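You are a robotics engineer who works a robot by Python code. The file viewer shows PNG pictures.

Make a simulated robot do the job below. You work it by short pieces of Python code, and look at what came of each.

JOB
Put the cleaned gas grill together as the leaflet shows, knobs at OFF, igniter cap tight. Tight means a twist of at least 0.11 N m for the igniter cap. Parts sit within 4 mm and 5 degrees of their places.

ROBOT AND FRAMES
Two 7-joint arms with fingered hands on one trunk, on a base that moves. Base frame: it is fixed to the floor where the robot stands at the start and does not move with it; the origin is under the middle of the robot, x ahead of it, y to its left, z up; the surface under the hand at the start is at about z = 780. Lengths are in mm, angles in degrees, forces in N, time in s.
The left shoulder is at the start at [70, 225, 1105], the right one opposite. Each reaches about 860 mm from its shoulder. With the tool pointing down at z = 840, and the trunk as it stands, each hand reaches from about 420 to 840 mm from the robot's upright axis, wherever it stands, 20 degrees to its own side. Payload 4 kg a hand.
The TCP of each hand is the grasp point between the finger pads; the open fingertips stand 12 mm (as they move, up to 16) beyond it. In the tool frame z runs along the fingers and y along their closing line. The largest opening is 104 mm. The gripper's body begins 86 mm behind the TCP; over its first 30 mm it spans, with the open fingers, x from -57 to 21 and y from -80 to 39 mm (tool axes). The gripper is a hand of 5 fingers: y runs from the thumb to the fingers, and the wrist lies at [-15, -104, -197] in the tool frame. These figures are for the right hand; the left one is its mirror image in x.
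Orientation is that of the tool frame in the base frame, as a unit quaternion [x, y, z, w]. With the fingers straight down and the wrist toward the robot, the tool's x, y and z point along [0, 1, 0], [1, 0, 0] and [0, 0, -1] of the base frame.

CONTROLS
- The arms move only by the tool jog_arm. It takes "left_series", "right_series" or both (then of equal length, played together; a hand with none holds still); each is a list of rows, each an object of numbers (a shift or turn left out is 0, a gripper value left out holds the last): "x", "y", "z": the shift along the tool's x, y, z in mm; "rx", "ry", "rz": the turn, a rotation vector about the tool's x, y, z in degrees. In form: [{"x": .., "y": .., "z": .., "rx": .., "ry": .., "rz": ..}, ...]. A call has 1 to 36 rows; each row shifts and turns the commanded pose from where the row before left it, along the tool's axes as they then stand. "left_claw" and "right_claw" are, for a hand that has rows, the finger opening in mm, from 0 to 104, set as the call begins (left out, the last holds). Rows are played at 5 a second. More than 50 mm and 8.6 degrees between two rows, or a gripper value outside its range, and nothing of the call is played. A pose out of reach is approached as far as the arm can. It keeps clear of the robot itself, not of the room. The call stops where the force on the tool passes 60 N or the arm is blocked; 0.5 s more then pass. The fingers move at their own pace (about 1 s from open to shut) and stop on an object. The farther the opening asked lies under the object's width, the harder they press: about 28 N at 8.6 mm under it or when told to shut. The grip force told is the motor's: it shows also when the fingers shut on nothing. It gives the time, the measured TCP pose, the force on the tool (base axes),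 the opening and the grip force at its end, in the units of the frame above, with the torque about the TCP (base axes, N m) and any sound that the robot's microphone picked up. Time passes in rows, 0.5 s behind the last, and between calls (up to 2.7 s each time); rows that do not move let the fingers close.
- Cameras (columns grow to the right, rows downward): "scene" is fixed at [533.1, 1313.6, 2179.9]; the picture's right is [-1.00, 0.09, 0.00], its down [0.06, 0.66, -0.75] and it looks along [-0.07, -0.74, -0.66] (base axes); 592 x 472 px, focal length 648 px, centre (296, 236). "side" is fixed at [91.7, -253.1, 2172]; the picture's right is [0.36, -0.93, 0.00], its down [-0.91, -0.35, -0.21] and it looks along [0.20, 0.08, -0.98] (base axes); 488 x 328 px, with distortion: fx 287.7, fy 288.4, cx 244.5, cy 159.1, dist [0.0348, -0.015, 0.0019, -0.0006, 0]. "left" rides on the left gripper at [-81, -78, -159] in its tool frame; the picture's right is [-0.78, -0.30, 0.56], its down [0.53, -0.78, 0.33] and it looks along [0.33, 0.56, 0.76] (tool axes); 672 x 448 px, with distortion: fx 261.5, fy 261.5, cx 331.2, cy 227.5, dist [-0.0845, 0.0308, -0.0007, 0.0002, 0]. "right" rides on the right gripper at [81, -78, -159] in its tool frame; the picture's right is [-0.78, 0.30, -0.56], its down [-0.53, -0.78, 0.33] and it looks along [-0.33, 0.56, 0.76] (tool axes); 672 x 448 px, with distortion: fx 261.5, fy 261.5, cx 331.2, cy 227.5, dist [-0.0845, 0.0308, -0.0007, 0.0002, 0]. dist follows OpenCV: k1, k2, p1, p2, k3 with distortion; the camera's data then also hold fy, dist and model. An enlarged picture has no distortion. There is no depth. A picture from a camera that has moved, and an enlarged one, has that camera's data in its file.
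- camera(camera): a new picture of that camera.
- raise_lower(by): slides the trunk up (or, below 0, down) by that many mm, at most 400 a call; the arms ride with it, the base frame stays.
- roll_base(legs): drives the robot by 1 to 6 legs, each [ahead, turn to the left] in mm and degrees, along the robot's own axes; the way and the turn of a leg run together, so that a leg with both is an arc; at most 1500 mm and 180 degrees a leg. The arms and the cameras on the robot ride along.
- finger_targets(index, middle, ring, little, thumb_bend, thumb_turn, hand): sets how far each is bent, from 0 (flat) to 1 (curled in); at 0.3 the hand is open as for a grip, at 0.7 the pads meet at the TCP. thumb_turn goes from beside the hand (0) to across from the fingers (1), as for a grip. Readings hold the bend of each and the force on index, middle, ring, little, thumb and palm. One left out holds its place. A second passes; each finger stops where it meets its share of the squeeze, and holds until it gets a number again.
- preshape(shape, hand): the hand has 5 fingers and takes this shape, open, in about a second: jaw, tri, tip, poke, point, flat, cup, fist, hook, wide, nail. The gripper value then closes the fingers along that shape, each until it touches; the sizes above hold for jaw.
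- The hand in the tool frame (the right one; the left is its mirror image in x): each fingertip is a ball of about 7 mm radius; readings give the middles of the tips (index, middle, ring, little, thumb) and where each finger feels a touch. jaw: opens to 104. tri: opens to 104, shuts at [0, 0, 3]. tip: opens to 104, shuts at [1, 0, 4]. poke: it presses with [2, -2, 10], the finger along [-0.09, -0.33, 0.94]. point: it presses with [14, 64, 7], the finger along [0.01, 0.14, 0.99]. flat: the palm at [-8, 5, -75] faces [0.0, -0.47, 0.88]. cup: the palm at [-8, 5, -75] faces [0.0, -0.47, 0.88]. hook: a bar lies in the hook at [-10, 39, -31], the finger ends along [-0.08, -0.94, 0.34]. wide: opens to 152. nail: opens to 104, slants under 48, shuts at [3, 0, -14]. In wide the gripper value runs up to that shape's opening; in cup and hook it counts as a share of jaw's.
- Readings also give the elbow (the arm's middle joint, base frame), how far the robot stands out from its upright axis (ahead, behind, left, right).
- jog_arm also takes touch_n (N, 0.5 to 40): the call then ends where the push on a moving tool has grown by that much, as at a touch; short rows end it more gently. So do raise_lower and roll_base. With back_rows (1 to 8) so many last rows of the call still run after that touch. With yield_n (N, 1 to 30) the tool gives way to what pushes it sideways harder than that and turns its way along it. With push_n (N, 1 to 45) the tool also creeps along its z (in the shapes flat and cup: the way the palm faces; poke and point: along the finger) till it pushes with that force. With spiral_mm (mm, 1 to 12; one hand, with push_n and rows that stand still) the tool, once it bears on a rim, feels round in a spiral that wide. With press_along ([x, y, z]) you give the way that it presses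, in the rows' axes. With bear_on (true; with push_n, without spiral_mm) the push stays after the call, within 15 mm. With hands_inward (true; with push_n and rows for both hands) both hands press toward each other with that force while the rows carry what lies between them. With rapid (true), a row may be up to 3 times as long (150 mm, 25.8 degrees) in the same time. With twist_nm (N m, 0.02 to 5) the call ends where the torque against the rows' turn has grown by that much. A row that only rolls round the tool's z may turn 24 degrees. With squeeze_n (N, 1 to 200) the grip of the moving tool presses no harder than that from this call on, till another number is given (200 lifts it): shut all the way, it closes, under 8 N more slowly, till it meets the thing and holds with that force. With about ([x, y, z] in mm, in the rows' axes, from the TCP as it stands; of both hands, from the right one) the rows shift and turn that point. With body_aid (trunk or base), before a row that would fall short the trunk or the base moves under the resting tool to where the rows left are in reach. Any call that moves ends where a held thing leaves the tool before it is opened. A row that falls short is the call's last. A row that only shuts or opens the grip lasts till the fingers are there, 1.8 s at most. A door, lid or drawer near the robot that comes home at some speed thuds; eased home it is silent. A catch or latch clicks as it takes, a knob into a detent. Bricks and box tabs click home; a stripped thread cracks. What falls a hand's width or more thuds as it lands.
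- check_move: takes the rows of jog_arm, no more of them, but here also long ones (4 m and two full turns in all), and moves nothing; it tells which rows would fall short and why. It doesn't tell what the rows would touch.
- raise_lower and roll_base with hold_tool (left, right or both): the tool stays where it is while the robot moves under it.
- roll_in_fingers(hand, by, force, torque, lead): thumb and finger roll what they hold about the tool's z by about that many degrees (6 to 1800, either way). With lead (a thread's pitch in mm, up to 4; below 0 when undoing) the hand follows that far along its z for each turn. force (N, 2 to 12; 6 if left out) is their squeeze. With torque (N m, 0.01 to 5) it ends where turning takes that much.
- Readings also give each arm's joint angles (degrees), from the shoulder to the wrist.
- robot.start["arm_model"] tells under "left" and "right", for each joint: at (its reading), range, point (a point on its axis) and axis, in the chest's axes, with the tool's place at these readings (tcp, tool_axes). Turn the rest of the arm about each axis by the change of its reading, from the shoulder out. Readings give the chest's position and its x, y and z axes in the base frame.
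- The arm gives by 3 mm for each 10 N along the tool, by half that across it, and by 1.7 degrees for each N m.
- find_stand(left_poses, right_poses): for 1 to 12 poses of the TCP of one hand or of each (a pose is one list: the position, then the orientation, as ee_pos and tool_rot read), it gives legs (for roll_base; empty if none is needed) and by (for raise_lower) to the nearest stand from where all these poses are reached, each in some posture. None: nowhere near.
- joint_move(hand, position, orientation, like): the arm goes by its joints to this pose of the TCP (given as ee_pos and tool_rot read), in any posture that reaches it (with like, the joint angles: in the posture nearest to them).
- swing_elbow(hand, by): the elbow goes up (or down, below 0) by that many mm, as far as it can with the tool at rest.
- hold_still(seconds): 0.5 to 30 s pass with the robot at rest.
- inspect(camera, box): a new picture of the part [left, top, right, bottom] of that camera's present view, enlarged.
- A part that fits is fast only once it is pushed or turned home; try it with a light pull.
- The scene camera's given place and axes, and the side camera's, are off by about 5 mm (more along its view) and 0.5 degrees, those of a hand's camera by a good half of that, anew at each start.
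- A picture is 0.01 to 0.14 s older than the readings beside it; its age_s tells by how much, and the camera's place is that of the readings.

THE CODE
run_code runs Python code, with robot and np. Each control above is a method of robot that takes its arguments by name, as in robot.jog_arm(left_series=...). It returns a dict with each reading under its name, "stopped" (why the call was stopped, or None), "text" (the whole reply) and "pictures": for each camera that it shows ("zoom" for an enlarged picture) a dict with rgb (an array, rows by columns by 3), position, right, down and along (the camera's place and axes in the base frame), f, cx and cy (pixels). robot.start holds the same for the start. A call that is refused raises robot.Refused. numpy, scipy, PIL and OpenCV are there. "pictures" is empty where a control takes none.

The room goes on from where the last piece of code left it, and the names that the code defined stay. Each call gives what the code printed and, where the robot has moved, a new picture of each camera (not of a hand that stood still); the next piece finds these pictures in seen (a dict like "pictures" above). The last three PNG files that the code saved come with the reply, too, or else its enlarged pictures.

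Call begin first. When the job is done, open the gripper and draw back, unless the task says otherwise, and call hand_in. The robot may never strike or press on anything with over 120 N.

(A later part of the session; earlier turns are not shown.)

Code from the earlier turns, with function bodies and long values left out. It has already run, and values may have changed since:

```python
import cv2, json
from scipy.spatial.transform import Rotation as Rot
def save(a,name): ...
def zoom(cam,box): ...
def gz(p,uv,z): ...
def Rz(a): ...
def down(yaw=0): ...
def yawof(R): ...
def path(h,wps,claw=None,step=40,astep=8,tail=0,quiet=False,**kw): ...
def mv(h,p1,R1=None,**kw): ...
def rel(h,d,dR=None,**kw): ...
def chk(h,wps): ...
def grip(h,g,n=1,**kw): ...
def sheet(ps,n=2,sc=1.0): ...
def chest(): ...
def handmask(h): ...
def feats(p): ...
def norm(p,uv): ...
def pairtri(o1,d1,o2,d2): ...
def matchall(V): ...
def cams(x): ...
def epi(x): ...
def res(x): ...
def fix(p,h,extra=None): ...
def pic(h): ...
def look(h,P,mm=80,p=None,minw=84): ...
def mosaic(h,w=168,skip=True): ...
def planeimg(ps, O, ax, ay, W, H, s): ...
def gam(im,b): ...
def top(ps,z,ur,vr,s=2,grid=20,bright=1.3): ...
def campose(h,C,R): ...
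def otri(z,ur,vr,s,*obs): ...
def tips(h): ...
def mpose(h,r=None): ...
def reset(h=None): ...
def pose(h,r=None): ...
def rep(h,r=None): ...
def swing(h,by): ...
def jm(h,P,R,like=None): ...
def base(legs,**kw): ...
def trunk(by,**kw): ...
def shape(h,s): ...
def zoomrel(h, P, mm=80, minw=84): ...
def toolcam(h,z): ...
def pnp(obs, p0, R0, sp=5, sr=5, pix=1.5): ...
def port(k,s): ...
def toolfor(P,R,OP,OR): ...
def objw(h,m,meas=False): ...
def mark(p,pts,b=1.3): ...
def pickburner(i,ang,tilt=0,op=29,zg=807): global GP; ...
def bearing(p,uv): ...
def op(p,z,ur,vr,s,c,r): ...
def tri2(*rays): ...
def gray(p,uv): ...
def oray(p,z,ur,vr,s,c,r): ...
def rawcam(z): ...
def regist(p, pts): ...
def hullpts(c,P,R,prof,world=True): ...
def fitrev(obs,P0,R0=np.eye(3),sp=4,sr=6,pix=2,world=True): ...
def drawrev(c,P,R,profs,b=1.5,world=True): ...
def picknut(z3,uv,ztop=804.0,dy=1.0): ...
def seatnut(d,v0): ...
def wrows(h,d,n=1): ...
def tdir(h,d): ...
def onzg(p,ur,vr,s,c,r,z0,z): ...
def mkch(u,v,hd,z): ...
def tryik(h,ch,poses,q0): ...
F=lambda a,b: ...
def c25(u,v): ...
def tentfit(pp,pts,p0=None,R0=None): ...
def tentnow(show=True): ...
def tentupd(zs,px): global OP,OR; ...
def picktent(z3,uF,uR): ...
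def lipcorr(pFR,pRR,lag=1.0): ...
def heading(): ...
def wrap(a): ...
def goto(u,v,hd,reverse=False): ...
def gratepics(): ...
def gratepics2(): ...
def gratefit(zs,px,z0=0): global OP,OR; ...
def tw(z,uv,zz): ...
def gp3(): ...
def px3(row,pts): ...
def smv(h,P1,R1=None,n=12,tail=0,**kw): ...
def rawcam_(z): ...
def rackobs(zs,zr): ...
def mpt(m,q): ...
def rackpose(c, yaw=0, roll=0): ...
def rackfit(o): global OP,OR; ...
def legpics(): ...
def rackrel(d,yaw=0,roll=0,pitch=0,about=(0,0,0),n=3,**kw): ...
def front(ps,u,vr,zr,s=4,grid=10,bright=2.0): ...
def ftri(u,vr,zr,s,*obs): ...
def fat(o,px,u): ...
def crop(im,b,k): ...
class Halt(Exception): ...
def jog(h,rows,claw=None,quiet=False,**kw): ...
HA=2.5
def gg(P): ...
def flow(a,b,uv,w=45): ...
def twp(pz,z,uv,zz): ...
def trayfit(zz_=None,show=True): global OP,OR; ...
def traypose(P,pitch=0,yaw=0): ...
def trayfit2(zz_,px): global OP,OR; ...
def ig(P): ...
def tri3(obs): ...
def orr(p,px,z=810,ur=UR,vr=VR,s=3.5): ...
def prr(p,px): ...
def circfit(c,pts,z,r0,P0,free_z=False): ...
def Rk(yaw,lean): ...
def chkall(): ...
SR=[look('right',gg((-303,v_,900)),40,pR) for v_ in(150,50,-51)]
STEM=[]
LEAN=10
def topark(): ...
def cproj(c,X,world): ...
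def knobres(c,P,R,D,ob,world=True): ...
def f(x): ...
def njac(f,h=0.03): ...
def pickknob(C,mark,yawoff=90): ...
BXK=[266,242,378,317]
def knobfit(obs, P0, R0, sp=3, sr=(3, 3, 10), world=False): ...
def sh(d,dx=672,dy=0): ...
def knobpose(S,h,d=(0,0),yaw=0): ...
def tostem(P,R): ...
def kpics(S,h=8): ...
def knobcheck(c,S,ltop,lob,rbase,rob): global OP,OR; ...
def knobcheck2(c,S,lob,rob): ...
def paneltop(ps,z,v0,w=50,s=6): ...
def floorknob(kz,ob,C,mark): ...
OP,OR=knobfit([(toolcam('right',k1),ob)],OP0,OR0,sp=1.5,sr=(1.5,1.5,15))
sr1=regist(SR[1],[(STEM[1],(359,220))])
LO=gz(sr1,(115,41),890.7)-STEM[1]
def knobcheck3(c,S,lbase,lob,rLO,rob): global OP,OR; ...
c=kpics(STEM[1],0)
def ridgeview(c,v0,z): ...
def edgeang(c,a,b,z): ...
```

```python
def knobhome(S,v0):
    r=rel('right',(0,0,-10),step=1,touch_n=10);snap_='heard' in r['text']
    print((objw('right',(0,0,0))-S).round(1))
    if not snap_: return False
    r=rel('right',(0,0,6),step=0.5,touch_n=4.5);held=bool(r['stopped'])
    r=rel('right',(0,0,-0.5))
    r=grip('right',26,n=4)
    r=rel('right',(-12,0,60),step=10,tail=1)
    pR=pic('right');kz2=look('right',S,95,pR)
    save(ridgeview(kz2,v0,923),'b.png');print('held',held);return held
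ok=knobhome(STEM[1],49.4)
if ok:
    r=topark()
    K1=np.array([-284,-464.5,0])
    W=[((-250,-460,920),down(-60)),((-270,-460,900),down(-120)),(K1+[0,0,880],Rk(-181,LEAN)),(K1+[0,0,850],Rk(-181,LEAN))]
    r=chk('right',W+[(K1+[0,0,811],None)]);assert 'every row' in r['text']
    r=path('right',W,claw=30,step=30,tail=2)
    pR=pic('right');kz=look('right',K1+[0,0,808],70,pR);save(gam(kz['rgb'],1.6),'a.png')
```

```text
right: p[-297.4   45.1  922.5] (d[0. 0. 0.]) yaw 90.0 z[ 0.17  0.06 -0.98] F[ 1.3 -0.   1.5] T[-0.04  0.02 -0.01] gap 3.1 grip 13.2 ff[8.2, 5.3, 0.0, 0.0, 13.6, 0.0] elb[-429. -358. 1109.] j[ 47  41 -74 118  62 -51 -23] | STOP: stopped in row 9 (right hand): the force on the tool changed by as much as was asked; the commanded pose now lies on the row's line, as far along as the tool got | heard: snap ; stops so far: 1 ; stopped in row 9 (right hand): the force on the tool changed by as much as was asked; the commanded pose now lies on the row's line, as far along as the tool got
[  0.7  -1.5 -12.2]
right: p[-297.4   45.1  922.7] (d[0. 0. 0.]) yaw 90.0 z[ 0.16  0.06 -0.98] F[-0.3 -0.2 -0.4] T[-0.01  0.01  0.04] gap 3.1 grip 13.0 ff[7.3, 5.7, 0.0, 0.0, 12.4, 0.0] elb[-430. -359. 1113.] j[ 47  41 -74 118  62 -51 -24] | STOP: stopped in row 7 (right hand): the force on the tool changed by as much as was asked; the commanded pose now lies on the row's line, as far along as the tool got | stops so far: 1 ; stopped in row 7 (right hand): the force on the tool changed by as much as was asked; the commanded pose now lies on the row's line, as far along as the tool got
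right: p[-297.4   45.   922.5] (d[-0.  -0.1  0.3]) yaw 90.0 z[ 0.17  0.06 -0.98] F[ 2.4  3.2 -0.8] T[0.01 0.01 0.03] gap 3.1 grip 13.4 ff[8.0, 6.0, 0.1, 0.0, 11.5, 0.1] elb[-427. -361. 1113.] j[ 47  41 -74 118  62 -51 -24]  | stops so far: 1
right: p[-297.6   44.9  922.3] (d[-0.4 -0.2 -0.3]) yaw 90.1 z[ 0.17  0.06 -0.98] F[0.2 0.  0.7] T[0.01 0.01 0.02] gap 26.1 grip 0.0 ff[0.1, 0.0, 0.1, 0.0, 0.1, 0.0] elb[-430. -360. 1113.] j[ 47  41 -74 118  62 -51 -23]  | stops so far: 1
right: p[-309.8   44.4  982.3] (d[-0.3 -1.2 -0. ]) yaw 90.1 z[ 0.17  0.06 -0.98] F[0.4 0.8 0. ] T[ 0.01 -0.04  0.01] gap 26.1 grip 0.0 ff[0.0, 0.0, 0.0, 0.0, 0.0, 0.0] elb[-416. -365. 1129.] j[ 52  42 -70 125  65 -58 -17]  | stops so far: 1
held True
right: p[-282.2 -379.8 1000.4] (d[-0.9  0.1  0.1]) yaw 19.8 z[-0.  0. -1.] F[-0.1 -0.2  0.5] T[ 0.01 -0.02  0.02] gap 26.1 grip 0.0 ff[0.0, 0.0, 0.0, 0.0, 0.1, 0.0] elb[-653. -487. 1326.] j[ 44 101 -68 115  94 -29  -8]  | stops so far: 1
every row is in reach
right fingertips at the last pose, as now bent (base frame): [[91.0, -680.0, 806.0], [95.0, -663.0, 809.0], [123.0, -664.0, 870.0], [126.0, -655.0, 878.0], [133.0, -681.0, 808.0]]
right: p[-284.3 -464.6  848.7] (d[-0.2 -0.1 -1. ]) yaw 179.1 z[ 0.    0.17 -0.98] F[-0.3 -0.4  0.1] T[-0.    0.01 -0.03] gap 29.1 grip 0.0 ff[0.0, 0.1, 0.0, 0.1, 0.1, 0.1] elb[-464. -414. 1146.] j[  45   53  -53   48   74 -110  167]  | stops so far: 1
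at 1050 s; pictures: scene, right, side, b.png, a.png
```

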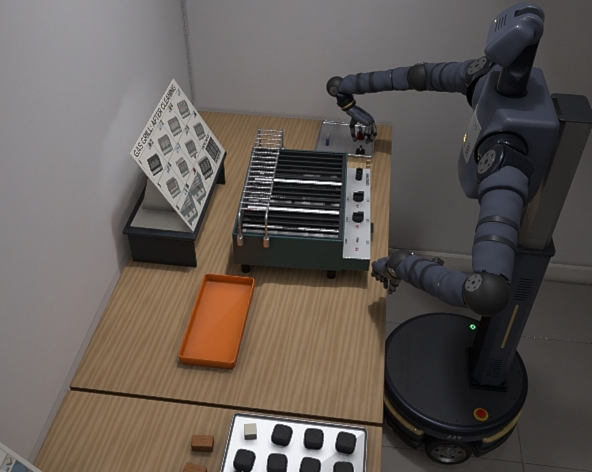

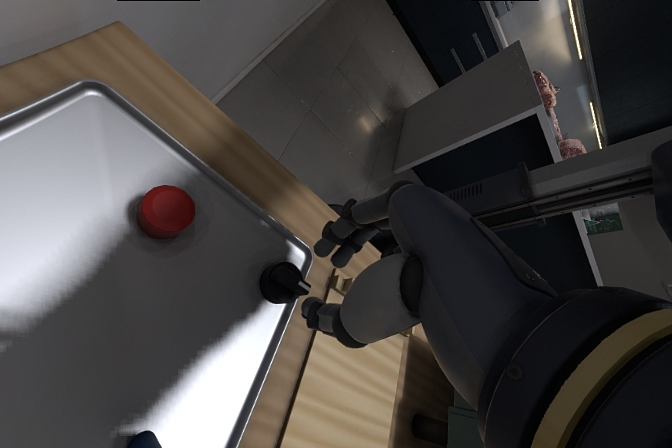

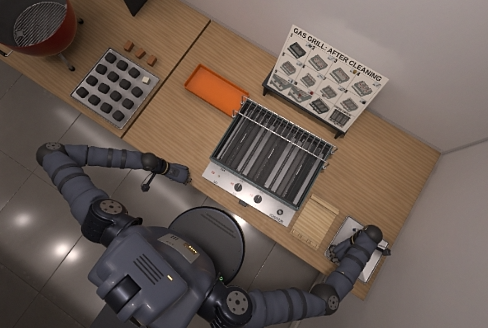

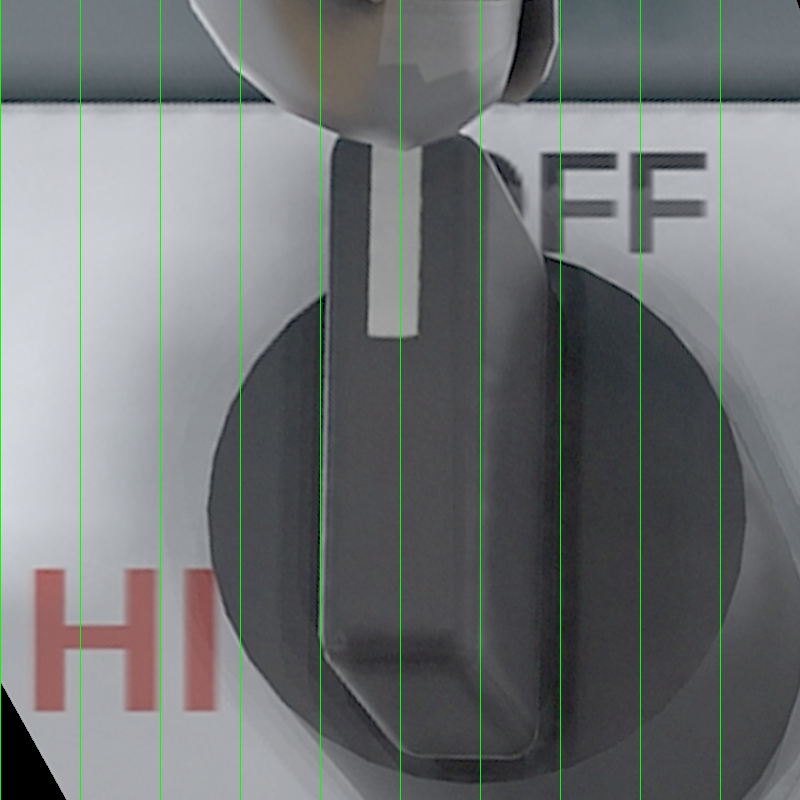

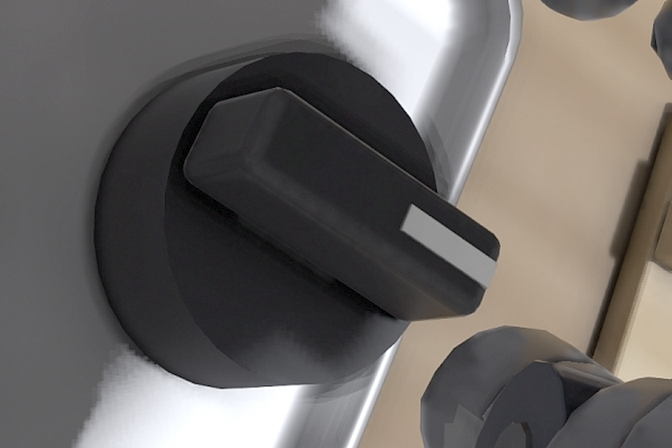

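```python
C,m=floorknob(kz,dict(sil=[(94,230),(102,172),(127,126),(163,88),(100,275),(119,318),(152,358),(192,382),(300,52),(355,62),(400,97),(428,143),(438,190),(300,384),(355,373),(395,340)],top=[(163,220),(169,166),(171,272),(193,320),(233,362)],iL=(412,204),iR=(401,230),oL=(497,263),oR=(486,289),cL=(281,91),cR=(252,160)),K1,89)
r=pickknob(C,m,-270)
k0=zoom('right',BXK);pk0=pose('right');Ck,mk=C,m
assert 2<r['right_finger_gap']<12 and min(r['right_finger forces'][:2])>3
r=rel('right',(0,0,55),step=6,tail=2)
k1=zoom('right',BXK);save(gam(sheet([k0,k1]),1.8),'a.png')
```

```text
knob shift [-2.68  0.76  0.02  0.02  0.01 -1.14] rms 1.4 sd [0.05 0.06 0.05 0.05 0.05 0.36]
[-286.46 -463.63  784.02] 87.85670252954606
right: p[-285.9 -464.3  834.4] (d[1.  0.  0.3]) yaw 178.0 z[ 0.01  0.17 -0.98] F[ 0.5 -0.2 -0.3] T[0.01 0.02 0.  ] gap 23.6 grip 0.1 ff[0.1, 0.0, 0.1, 0.0, 0.0, 0.0] elb[-463. -405. 1140.] j[  45   51  -53   45   73 -109  166]  | stops so far: 1
right: p[-286.3 -464.4  812.6] (d[ 0.4 -0.2  1.2]) yaw 177.9 z[ 0.01  0.17 -0.98] F[0.1 0.1 0.5] T[-0.01  0.02  0.01] gap 23.3 grip 0.1 ff[0.0, 0.0, 0.0, 0.0, 0.0, 0.1] elb[-453. -394. 1130.] j[  45   48  -54   39   72 -106  163]  | stops so far: 1
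right: p[-286.3 -464.5  813. ] (d[ 0.  -0.4  1. ]) yaw 178.0 z[ 0.01  0.17 -0.98] F[ 0.  -1.  -0.3] T[ 0.    0.   -0.02] gap 5.2 grip 8.3 ff[3.7, 3.6, 0.1, 0.0, 7.5, 0.0] elb[-453. -394. 1134.] j[  45   48  -54   39   72 -106  163]  | stops so far: 1
right: p[-286.3 -464.6  813.2] (d[-0.1 -0.3  1. ]) yaw 178.0 z[ 0.01  0.17 -0.98] F[-0.3  0.3  1.3] T[-0.    0.01  0.01] gap 4.4 grip 13.1 ff[6.4, 6.1, 0.0, 0.0, 12.5, 0.0] elb[-453. -394. 1134.] j[  45   48  -54   39   72 -106  163]  | stops so far: 1
tips tool [[8.6, 7.9, 4.3], [-7.8, 7.8, 3.5], [-24.7, -5.0, -65.3], [-37.0, -5.5, -70.5], [0.4, -11.8, 3.0]]
tips world [[-294.5, -472.1, 807.5], [-293.8, -456.1, 811.1], [-280.9, -451.8, 881.8], [-280.0, -440.7, 889.1], [-274.5, -464.9, 810.2]]
right: p[-286.4 -464.4  868.6] (d[-0.2  1.   1.2]) yaw 178.0 z[ 0.01  0.17 -0.98] F[ 0.1  0.  -0.3] T[-0.03 -0.03 -0.02] gap 3.5 grip 13.2 ff[5.9, 6.2, 0.1, 0.0, 12.1, 0.0] elb[-472. -424. 1158.] j[  46   55  -53   52   76 -112  170]  | stops so far: 1
at 1059 s; pictures: scene, right, side, a.png
```

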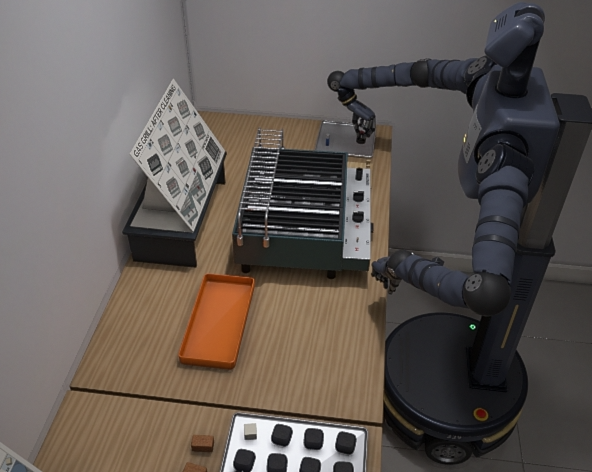

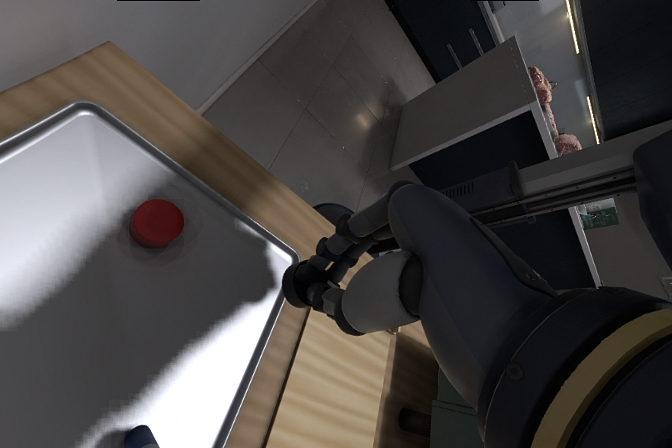

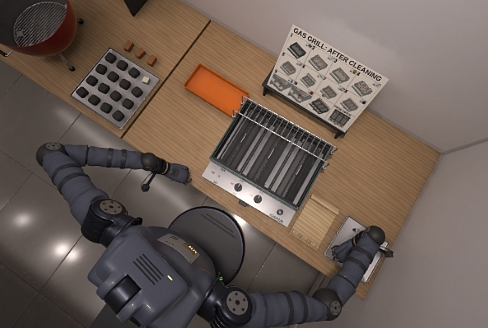

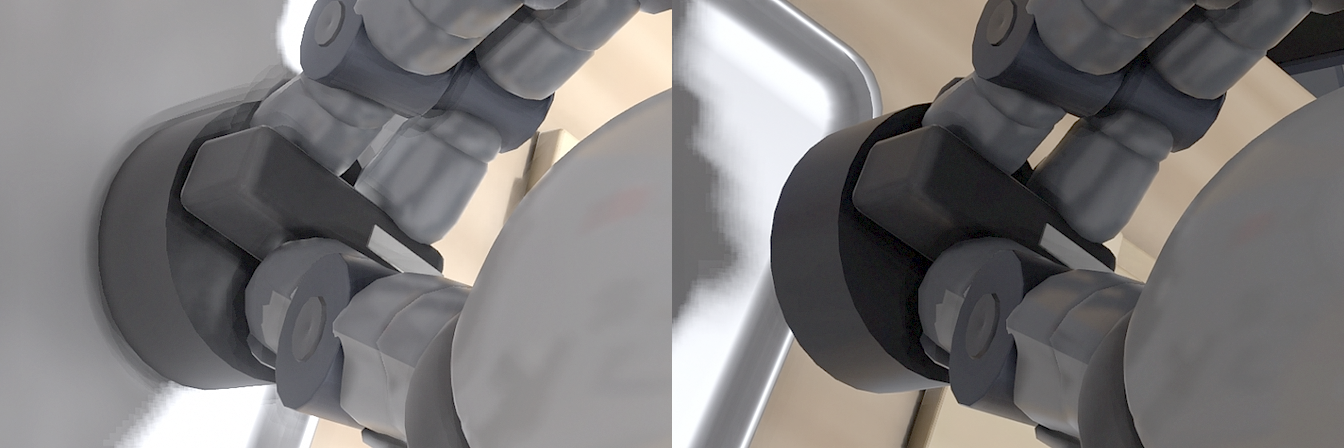

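```python
ob=sh(dict(sil=[(771,245),(776,200),(796,160),(827,131),(868,116),(777,292),(795,334),(826,369),(868,388),(903,390)],top=[(838,236),(843,190),(846,282),(865,322),(896,358)],iL=(1046,223),iR=(1039,245),oL=(1109,271),cL=(936,128),cR=(922,186)))
OP0=pk0[1].T@(Ck-pk0[0]);OR0=pk0[1].T@Rz(mk)
OP,OR=knobfit([(toolcam('right',k1),ob)],OP0,OR0,sp=1.5,sr=(1.5,1.5,15));print(OP0,OP)
P,R=knobpose(STEM[0],22);print(P,yawof(R),R[:,2])
r=path('right',[((-270,-460,895),down(-120)),((-230,-470,930),down(-60))],step=30)
r=tostem(P,R)
r=mv('right',P,R,tail=2)
pL=pic('left');pR=pic('right');S=STEM[0]
c=[look('left',S+[0,0,19],62,pL),look('right',S+[0,0,14],75,pR),zoom('right',BXK)];save(gam(sheet(c),1.8),'a.png')
```

```text
knob shift [ 0.51 -1.66  0.29 -2.84  0.14 -0.17] rms 1.2 sd [0.2  0.19 0.54 0.36 0.38 0.54]
[ 4.11  0.16 28.93] [ 4.61 -1.49 29.22]
[-303.02  143.4   958.92] 92.80641719691376 [ 0.17  0.06 -0.98]
right: p[-229.9 -470.1  930. ] (d[ 0.2 -0.2 -0.1]) yaw -60.0 z[ 0. -0. -1.] F[ 0.6 -0.8 -0.5] T[ 0.04  0.02 -0.01] gap 3.5 grip 12.5 ff[5.7, 6.2, 0.0, 0.0, 12.1, 0.0] elb[-569. -482. 1240.] j[ 46  81 -69 103  38 -70  97]  | stops so far: 1
right: p[-301.1  143.3  958.4] (d[ 0.3 -0.  -0.1]) yaw 92.7 z[ 0.17  0.05 -0.98] F[-0.8  0.1 -0.5] T[ 0.    0.   -0.04] gap 3.3 grip 13.0 ff[6.0, 6.6, 0.2, 0.0, 12.7, 0.1] elb[-374. -274. 1107.] j[ 54  24 -76 113  57 -60 -13]  | stops so far: 1
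right: p[-301.9  143.6  958.9] (d[ 1.3  0.3 -0.1]) yaw 92.7 z[ 0.17  0.06 -0.98] F[ 0.2  0.5 -0.4] T[0.   0.   0.02] gap 3.3 grip 12.6 ff[5.9, 6.6, 0.1, 0.1, 12.5, 0.1] elb[-369. -272. 1107.] j[ 54  24 -76 113  57 -59 -13]  | stops so far: 1
at 1070 s; pictures: scene, right, side, a.png
```

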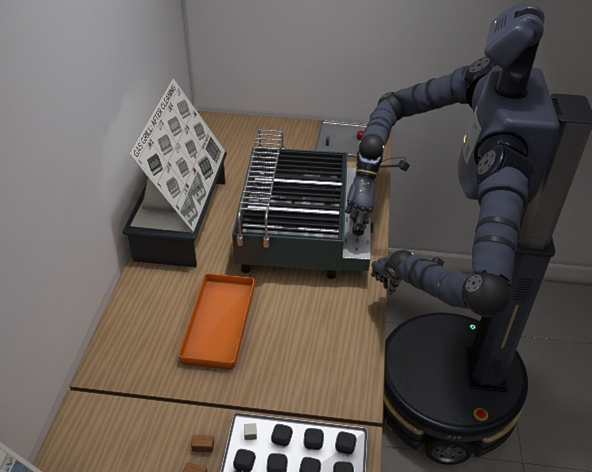

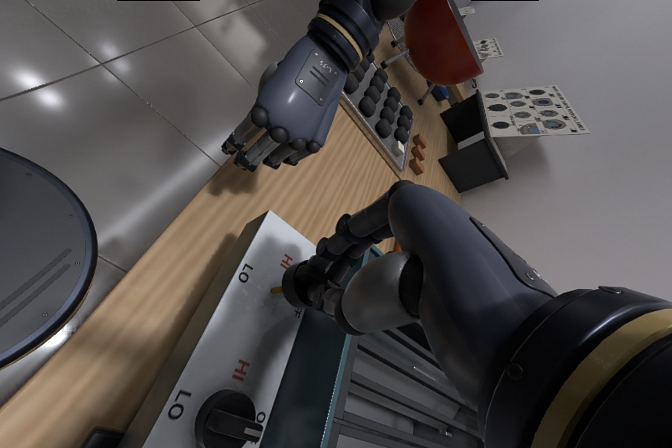

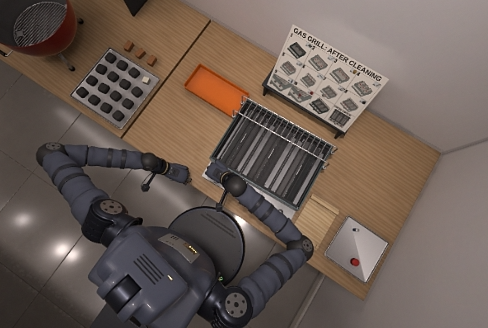

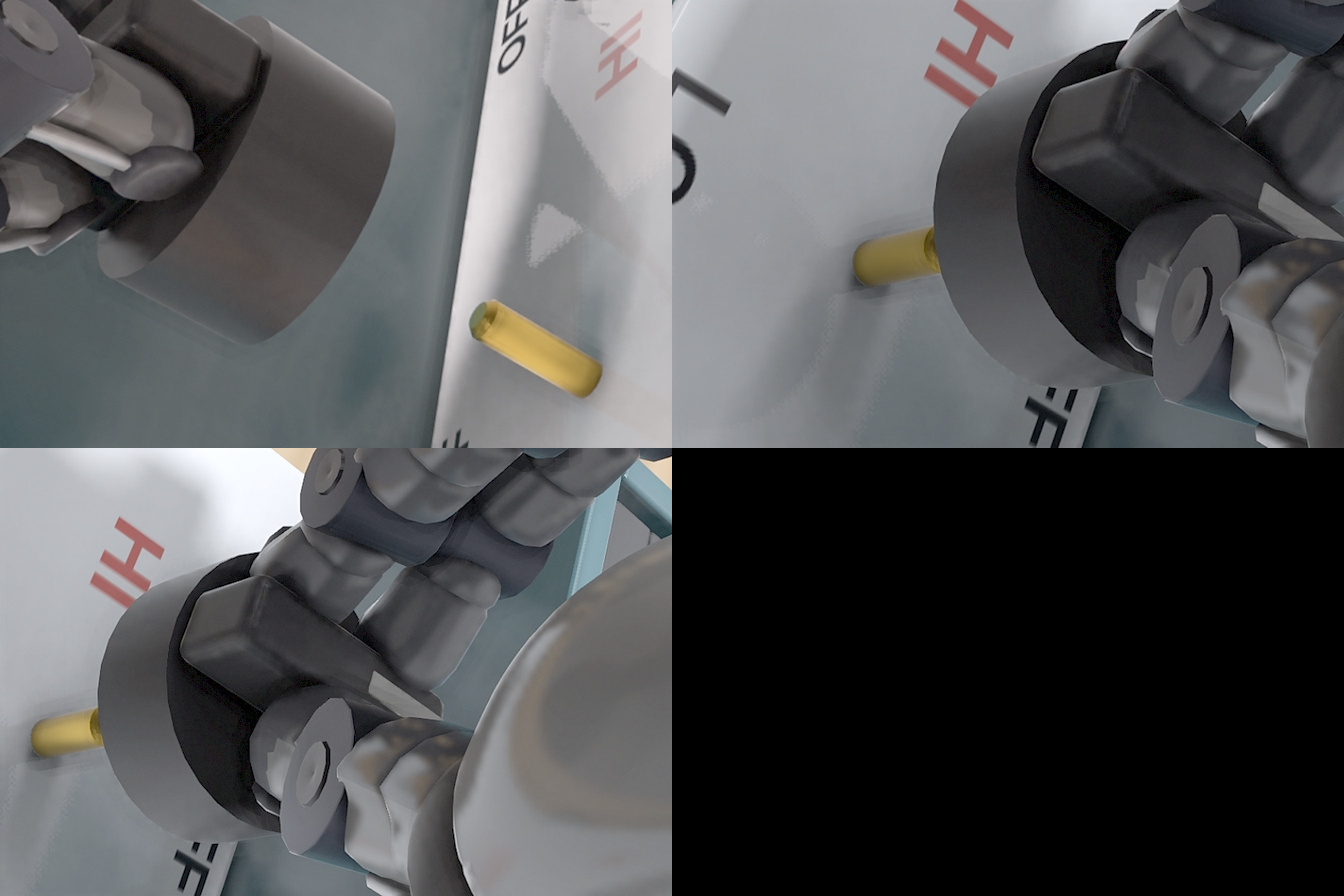

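```python
knobcheck(c,S,(480,319),dict(sil=[(103,273),(150,295),(200,320),(248,344),(272,336),(305,305),(345,255),(378,192),(394,135),(389,101),(330,58),(268,20)]),(202,265),
 sh(dict(sil=[(933,210),(940,158),(961,113),(996,77),(1042,57),(940,265),(959,312),(992,355),(1038,382),(1080,386)],top=[(1016,200),(1022,145),(1025,255),(1047,303),(1083,343)],iL=(1267,183),iR=(1258,208),cL=(1133,70),cR=(1118,137))))
r=mv('right',*knobpose(S,2),step=4,astep=1,tail=3)
print((objw('right',(0,0,0))-S).round(1))
pL=pic('left');pR=pic('right')
c=[look('left',S+[0,0,5],62,pL),look('right',S+[-8,0,0],85,pR)];save(gam(sheet(c),1.8),'a.png')
```

```text
cam shift [-0.8 -0.6 -0.4] spread [0. 0. 0.]
cam shift [-0.8  0.9 -0. ] spread [0. 0. 0.]
knob shift [-1.64 -0.06  1.8  -0.98  0.13  0.27] rms 2.0 sd [0.08 0.08 0.07 0.23 0.25 0.63]
bottom centre - stem top [-0.53  0.22 23.75] tilt/yaw [-0.9  0.2  0.2]
right: p[-301.2  142.9  937.2] (d[ 0.3 -0.2  0.3]) yaw 92.6 z[ 0.18  0.07 -0.98] F[-0.3 -0.3 -0.5] T[-0.01 -0.01 -0.03] gap 3.7 grip 12.9 ff[6.3, 6.4, 0.0, 0.0, 12.6, 0.0] elb[-381. -279. 1100.] j[ 51  24 -78 112  55 -56 -14]  | stops so far: 1
[ 0.2 -0.1  2.1]
at 1072 s; pictures: scene, right, side, b.png, a.png
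```

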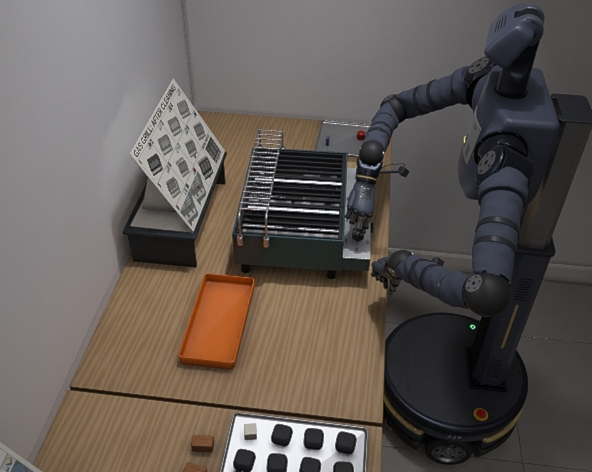

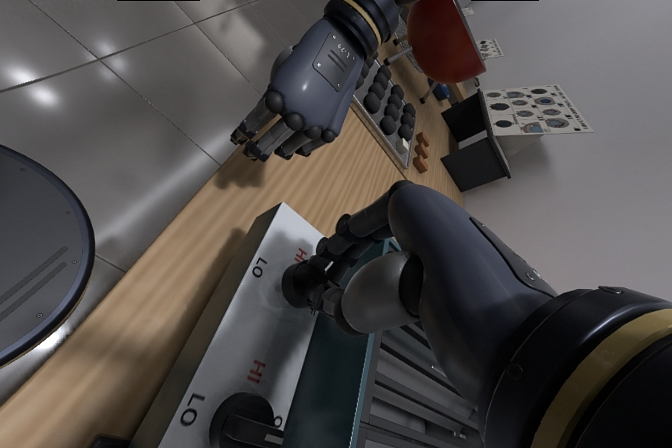

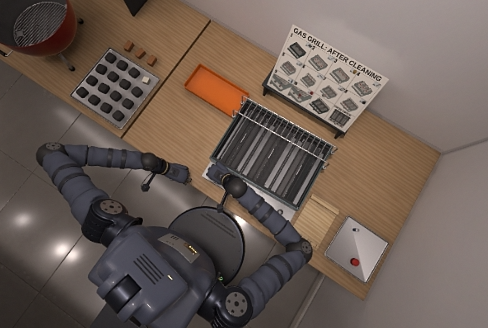

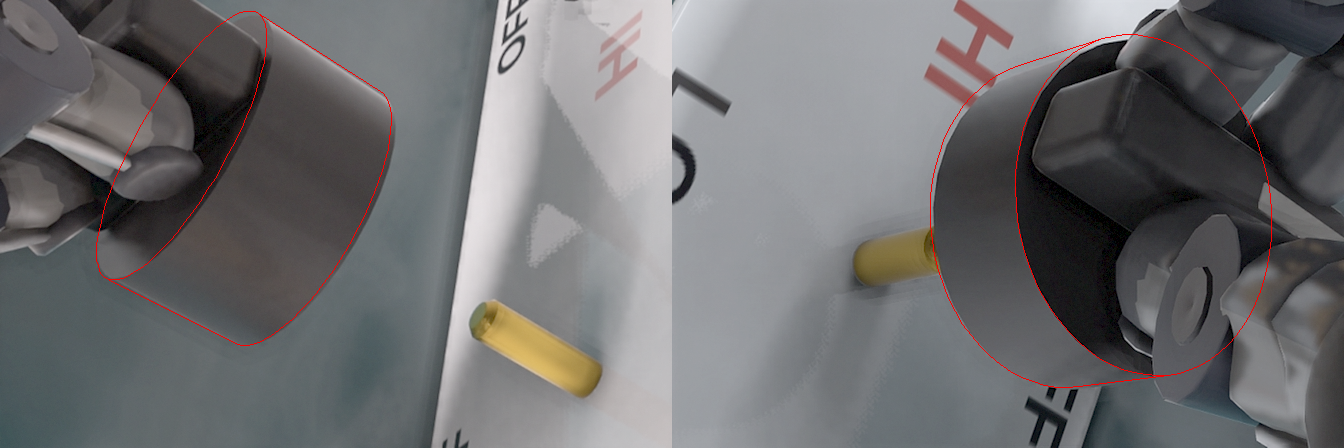

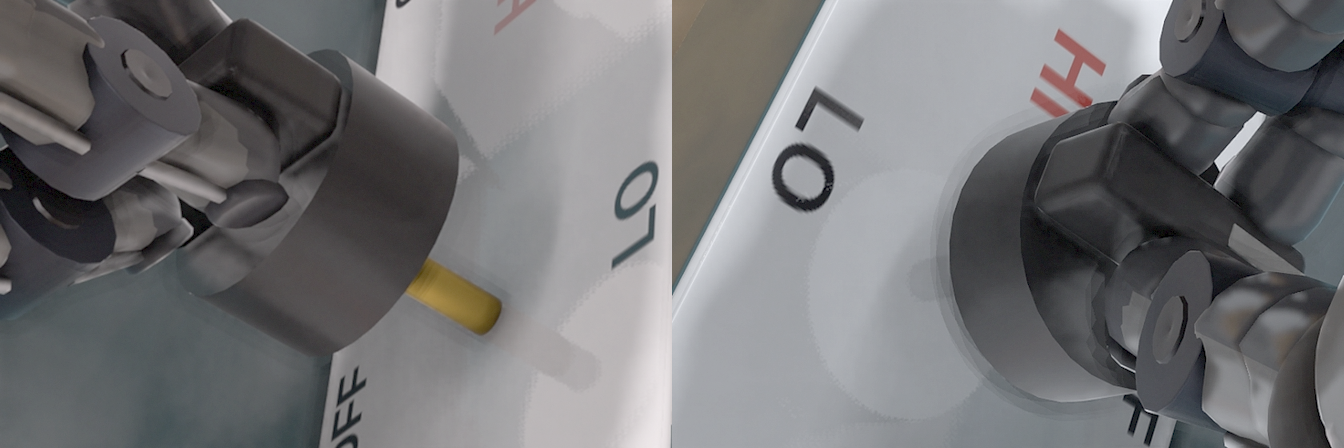

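```python
knobcheck3(c,S,(486,315),dict(sil=[(182,288),(225,313),(270,335),(315,356),(340,347),(372,322),(410,278),(442,218),(459,160),(453,130),(400,93),(338,53)]),(192,119),
 sh(dict(sil=[(948,255),(953,210),(972,168),(1002,139),(1042,123),(954,300),(971,342),(999,378),(1040,400),(1075,402)],top=[(1019,245),(1024,198),(1027,290),(1046,332),(1076,367)],iL=(1235,224),iR=(1228,247),oL=(1296,270),cL=(1120,125),cR=(1108,184))))
r=mv('right',*knobpose(S,1),step=1,astep=0.7,tail=2)
r=rel('right',(0,0,-11.5),step=1,touch_n=5)
print((objw('right',(0,0,0))-S).round(1))
c=kpics(S,0);save(ridgeview(c[1],149.6,objw('right',(0,0,29))[2]),'b.png')
```

```text
cam shift [-0.4 -0.3 -0.3] spread [0. 0. 0.]
cam shift [-0.  -0.8 -0.4] spread [0. 0. 0.]
knob shift [-0.18 -1.99 -0.47 -0.23 -1.06  0.41] rms 2.4 sd [0.1  0.09 0.08 0.26 0.3  0.52]
bottom centre - stem top [ 0.03 -2.12  1.66] tilt/yaw [-0.2 -1.1  0.5]
right: p[-300.8  144.7  936.5] (d[-0.4 -0.4 -0. ]) yaw 92.0 z[ 0.16  0.08 -0.98] F[-0.7  0.7 -0.4] T[-0.05  0.04  0.01] gap 3.7 grip 13.4 ff[6.3, 6.3, 0.0, 0.0, 12.6, 0.0] elb[-380. -278. 1093.] j[ 51  24 -77 111  56 -56 -14]  | stops so far: 1
right: p[-301.2  144.7  925.2] (d[-1.2 -0.1  0.3]) yaw 92.0 z[ 0.16  0.08 -0.98] F[ 0.  -1.4  0.3] T[-0.01  0.01  0.  ] gap 3.7 grip 12.6 ff[5.8, 6.3, 0.0, 0.0, 12.5, 0.0] elb[-384. -276. 1090.] j[ 50  24 -78 110  55 -54 -15]  | stops so far: 1
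[ -0.5  -0.1 -10.4]
at 1076 s; pictures: scene, right, side, a.png, b.png
```

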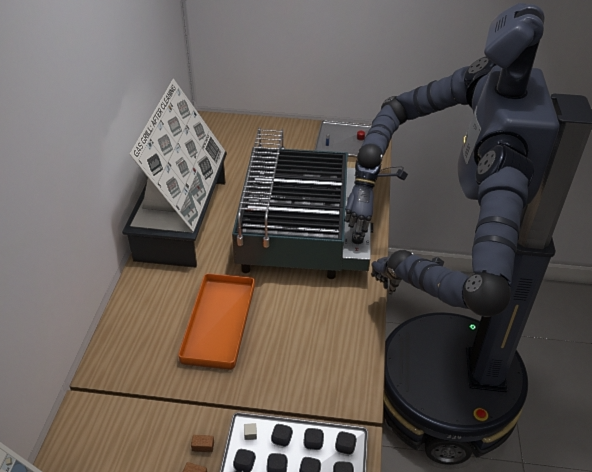

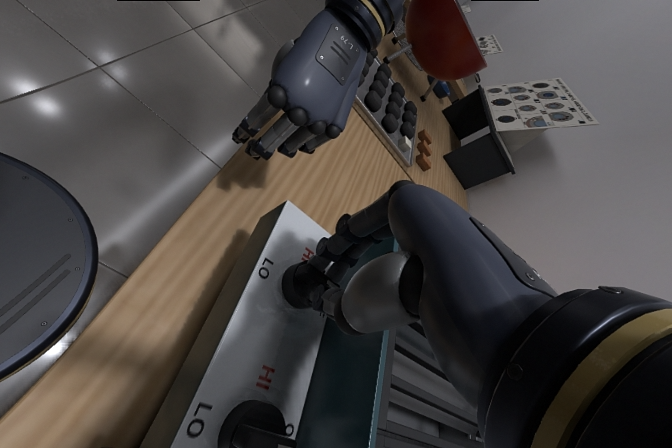

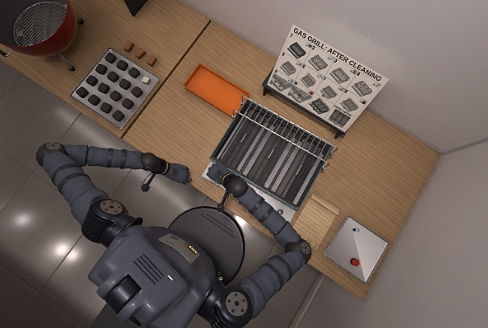

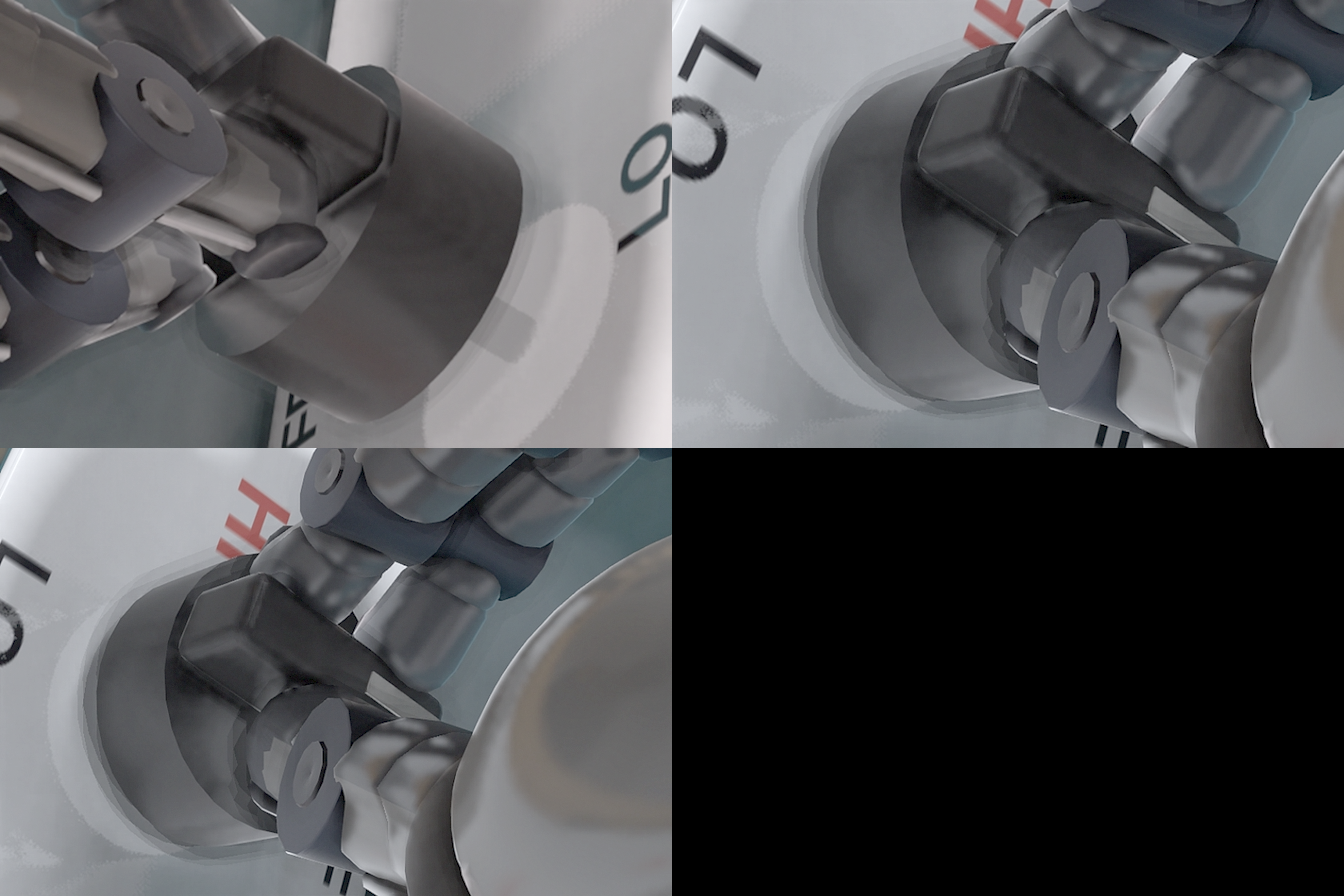

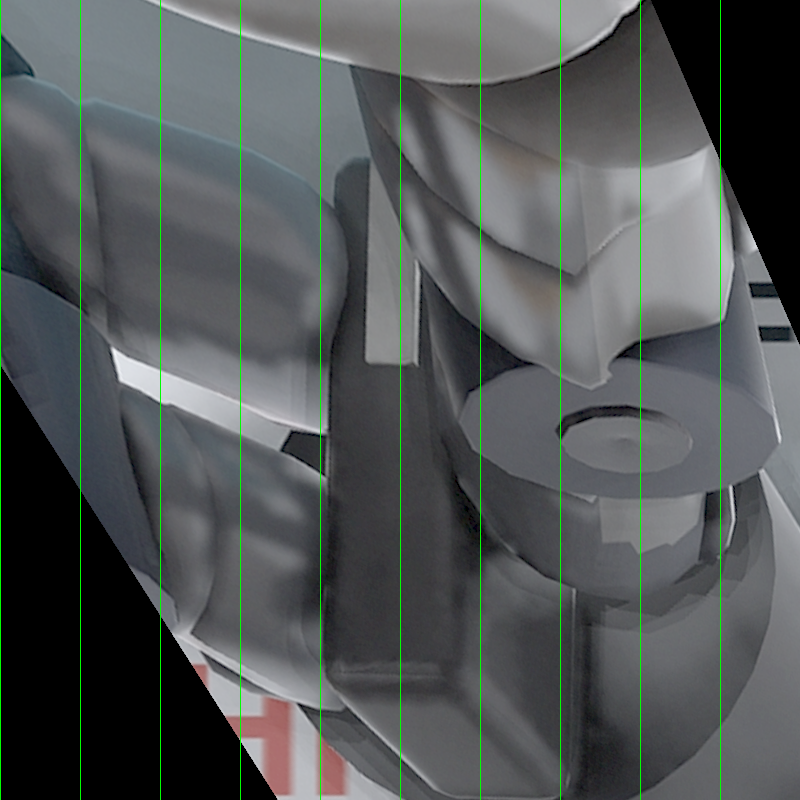

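```python
r=rel('right',(0,0,0),Rz(1.5),tail=1)
ok=knobhome(STEM[0],149.6)
if ok:
    TB0=gg((-305,-151.5,930))
    Rr=down(20);Pt=campose('right',TB0+[-12,0,215],Rr)
    r=path('right',[(pose('right')[0]*[1,1,0]+[0,0,1030],None),(gg((-280,-120,1030)),down(60)),(Pt+[0,0,30],Rr),(Pt,Rr)],step=35,tail=1)
    pL=pic('left');pR=pic('right')
    IA=[look('left',TB0-[0,0,15],70,pL),look('right',TB0,45,pR)]
    save(np.hstack([gam(IA[0]['rgb'],1.6),gam(IA[1]['rgb'],2.6)]),'a.png')
```

```text
right: p[-301.4  144.7  925.3] (d[-0.8 -0.1  0.7]) yaw 93.5 z[ 0.15  0.08 -0.98] F[-0.1 -0.2  0.3] T[-0.02  0.03  0.  ] gap 3.7 grip 13.1 ff[5.9, 6.2, 0.0, 0.0, 12.4, 0.1] elb[-384. -276. 1091.] j[ 51  24 -78 110  57 -54 -17]  | stops so far: 1
right: p[-301.8  144.3  921.9] (d[0. 0. 0.]) yaw 93.4 z[ 0.15  0.09 -0.98] F[ 1.2 -1.6  2.7] T[-0.05  0.03  0.01] gap 3.6 grip 13.2 ff[6.0, 6.4, 0.1, 0.0, 13.8, 0.1] elb[-385. -276. 1092.] j[ 50  24 -78 110  57 -54 -18] | STOP: stopped in row 10 (right hand): the force on the tool changed by as much as was asked; the commanded pose now lies on the row's line, as far along as the tool got | heard: snap ; stops so far: 1 ; stopped in row 10 (right hand): the force on the tool changed by as much as was asked; the commanded pose now lies on the row's line, as far along as the tool got
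[ -1.1  -0.4 -13.7]
right: p[-301.3  144.3  923.4] (d[0. 0. 0.]) yaw 93.4 z[ 0.15  0.09 -0.98] F[ 1.5  0.4 -0.8] T[-0.01  0.01 -0.02] gap 2.2 grip 13.2 ff[6.2, 5.7, 0.0, 0.1, 12.1, 0.1] elb[-387. -278. 1089.] j[ 50  24 -78 110  57 -54 -17] | STOP: stopped in row 10 (right hand): the force on the tool changed by as much as was asked; the commanded pose now lies on the row's line, as far along as the tool got | stops so far: 1 ; stopped in row 10 (right hand): the force on the tool changed by as much as was asked; the commanded pose now lies on the row's line, as far along as the tool got
right: p[-301.2  144.2  923.1] (d[ 0.  -0.   0.2]) yaw 93.4 z[ 0.15  0.09 -0.98] F[1.9 0.8 0. ] T[-0.01  0.02 -0.04] gap 2.2 grip 12.8 ff[6.5, 5.8, 0.0, 0.0, 12.2, 0.1] elb[-387. -278. 1089.] j[ 50  24 -78 110  57 -54 -17]  | stops so far: 1
right: p[-301.4  144.3  923. ] (d[-0.3  0.1 -0.1]) yaw 93.4 z[ 0.15  0.09 -0.98] F[ 0.7  0.6 -0.2] T[ 0.    0.   -0.03] gap 25.9 grip 0.1 ff[0.0, 0.0, 0.0, 0.0, 0.1, 0.0] elb[-385. -276. 1091.] j[ 50  24 -78 110  56 -54 -17]  | stops so far: 1
right: p[-313.5  144.4  983. ] (d[-0.3  0.3 -0.2]) yaw 93.3 z[ 0.16  0.08 -0.98] F[ 1.3 -1.5  0. ] T[ 0.   -0.01 -0.03] gap 25.9 grip 0.0 ff[0.0, 0.0, 0.1, 0.1, 0.0, 0.1] elb[-369. -275. 1109.] j[ 55  24 -75 117  59 -61 -11]  | stops so far: 1
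held True
right: p[-198.2 -207.3  986.8] (d[ 0.7 -0.2  0.3]) yaw 20.2 z[ 0. -0. -1.] F[-0.2 -0.2 -0.3] T[ 0.01  0.04 -0.02] gap 25.9 grip 0.1 ff[0.0, 0.2, 0.0, 0.0, 0.0, 0.0] elb[-525. -462. 1201.] j[ 46  69 -57 118  55 -55  30]  | stops so far: 1
at 1090 s; pictures: scene, right, side, b.png, a.png
```

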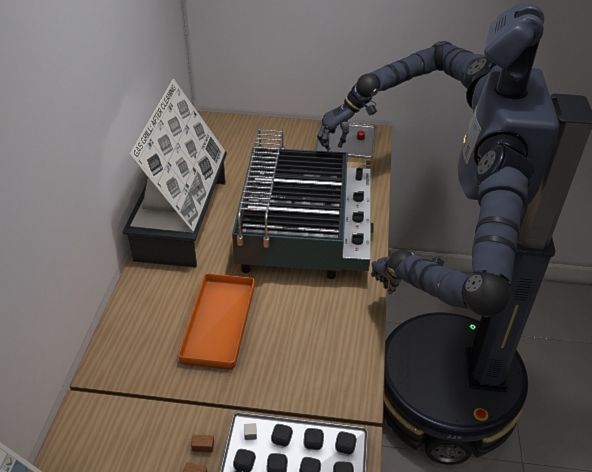

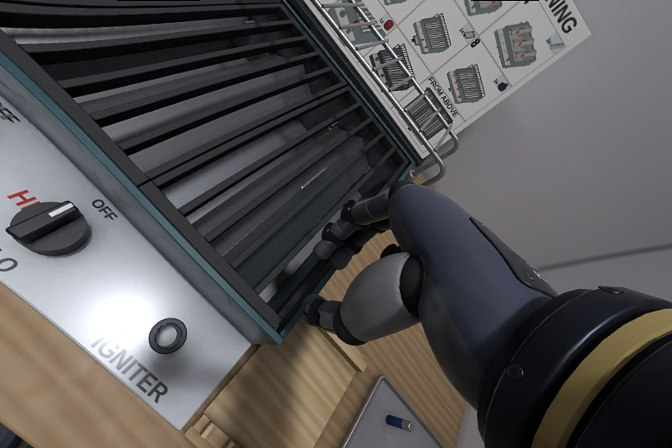

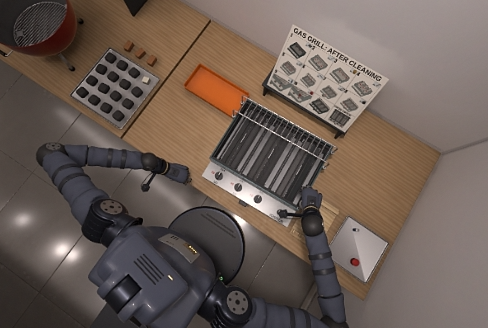

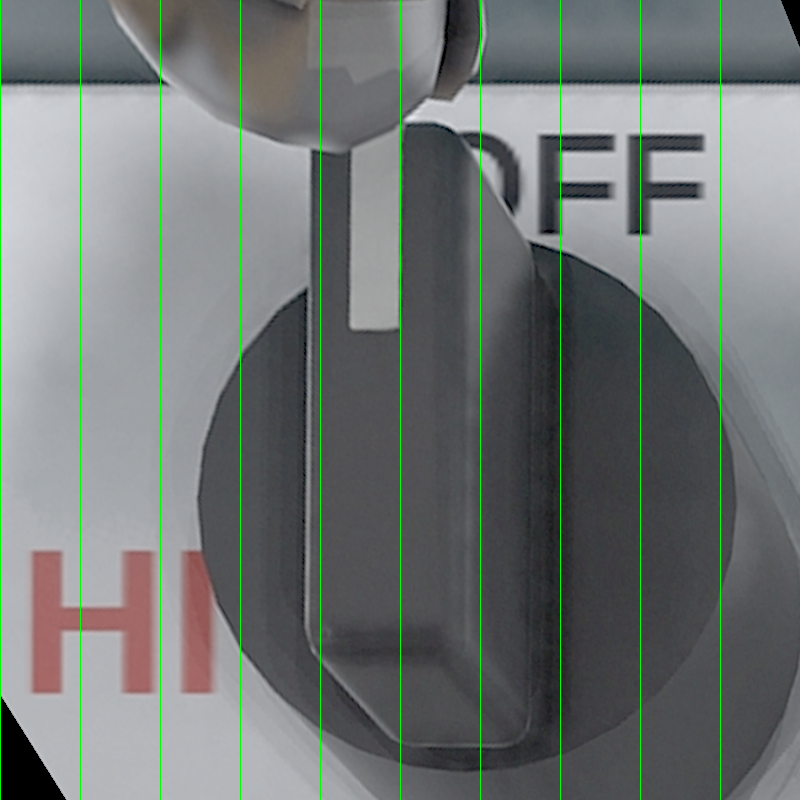

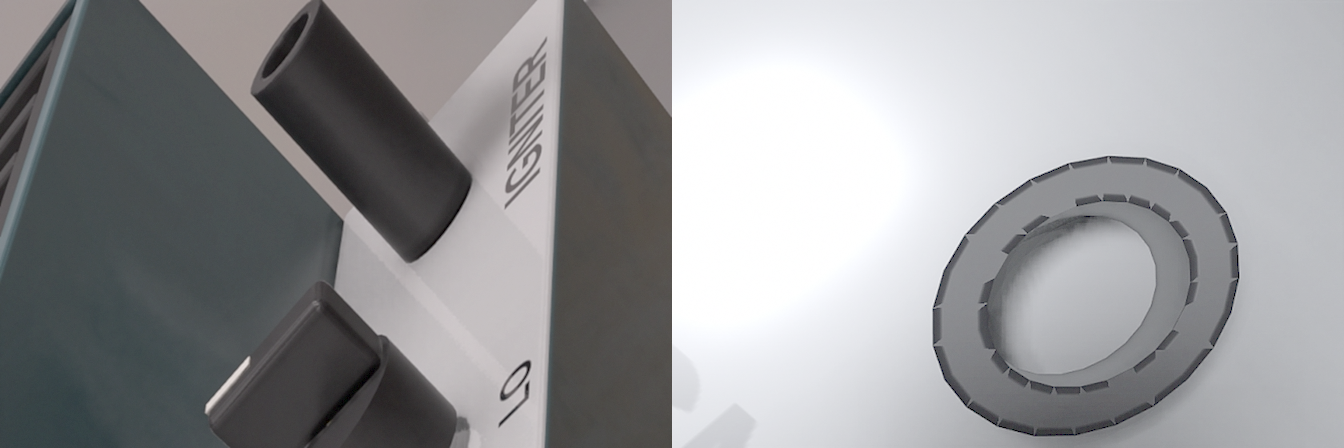

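```python
TT,e=tri3([prr(IA[0],(286,48)),prr(IA[1],(414,296))]);print(TT,ig(TT),e)
outer=[(933,310),(947,270),(968,235),(997,203),(1031,180),(1070,163),(1108,156),(1146,158),(1180,169),(1207,189),(1227,214),(1238,246),(1238,280),(1230,315),(1213,349),(1187,380),(1153,406),(1117,423),(1077,434),(1037,435),(1000,427),(968,408),(945,381),(934,347)]
inner=[(988,305),(1003,262),(1030,230),(1075,207),(1120,202),(1160,216),(1185,245),(1190,280),(1175,325),(1140,362),(1085,386),(1040,384),(1005,362),(990,335)]
print(circfit(IA[1],[(a-672,b) for a,b in outer],TT[2],12,TT),circfit(IA[1],[(a-672,b) for a,b in inner],TT[2],8,TT))
print(fitrev([(IA[0],[(0,11.9),(-44,11.9)],[(251,92),(300,147),(355,205),(408,260),(422,257),(445,232),(467,195),(471,175),(420,113),(370,55),(325,2),(270,42)])],TT,sp=3,sr=0.1))
BAT=np.array([-157,-505.5,0])
r=path('right',[((-200,-380,990),down(20)),(BAT+[0,0,880],down(20))],claw=34,step=35,tail=2)
pR=pic('right');bz=look('right',BAT+[0,0,812],80,pR);save(gam(bz['rgb'],1.4),'a.png')
```

```text
[-288.3 -166.2  928.2] [-304.73 -160.36  928.2 ] [0.2, 0.2]
(array([-287.99, -166.45,   11.74]), np.float64(0.8)) (array([-288.04, -166.4 ,    7.79]), np.float64(0.4))
fit [-280.78 -184.21  928.93] tilt [0. 0.] rms px 5.9 sd [0.93 2.15 0.51 0.1  0.1 ]
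(array([-280.78, -184.21,  928.93]), array([[ 1.,  0.,  0.],
       [ 0.,  1., -0.],
       [-0.,  0.,  1.]]))
right: p[-157.6 -505.1  881.2] (d[-0.3  0.2  0.6]) yaw 20.0 z[ 0. -0. -1.] F[-0.3  0.8 -0.7] T[ 0.01 -0.04  0.  ] gap 32.7 grip 0.1 ff[0.0, 0.0, 0.0, 0.0, 0.0, 0.0] elb[-529. -459. 1181.] j[ 39  68 -54  57 112 -43 -53]  | stops so far: 1
at 1092 s; pictures: scene, right, side, a.png
```

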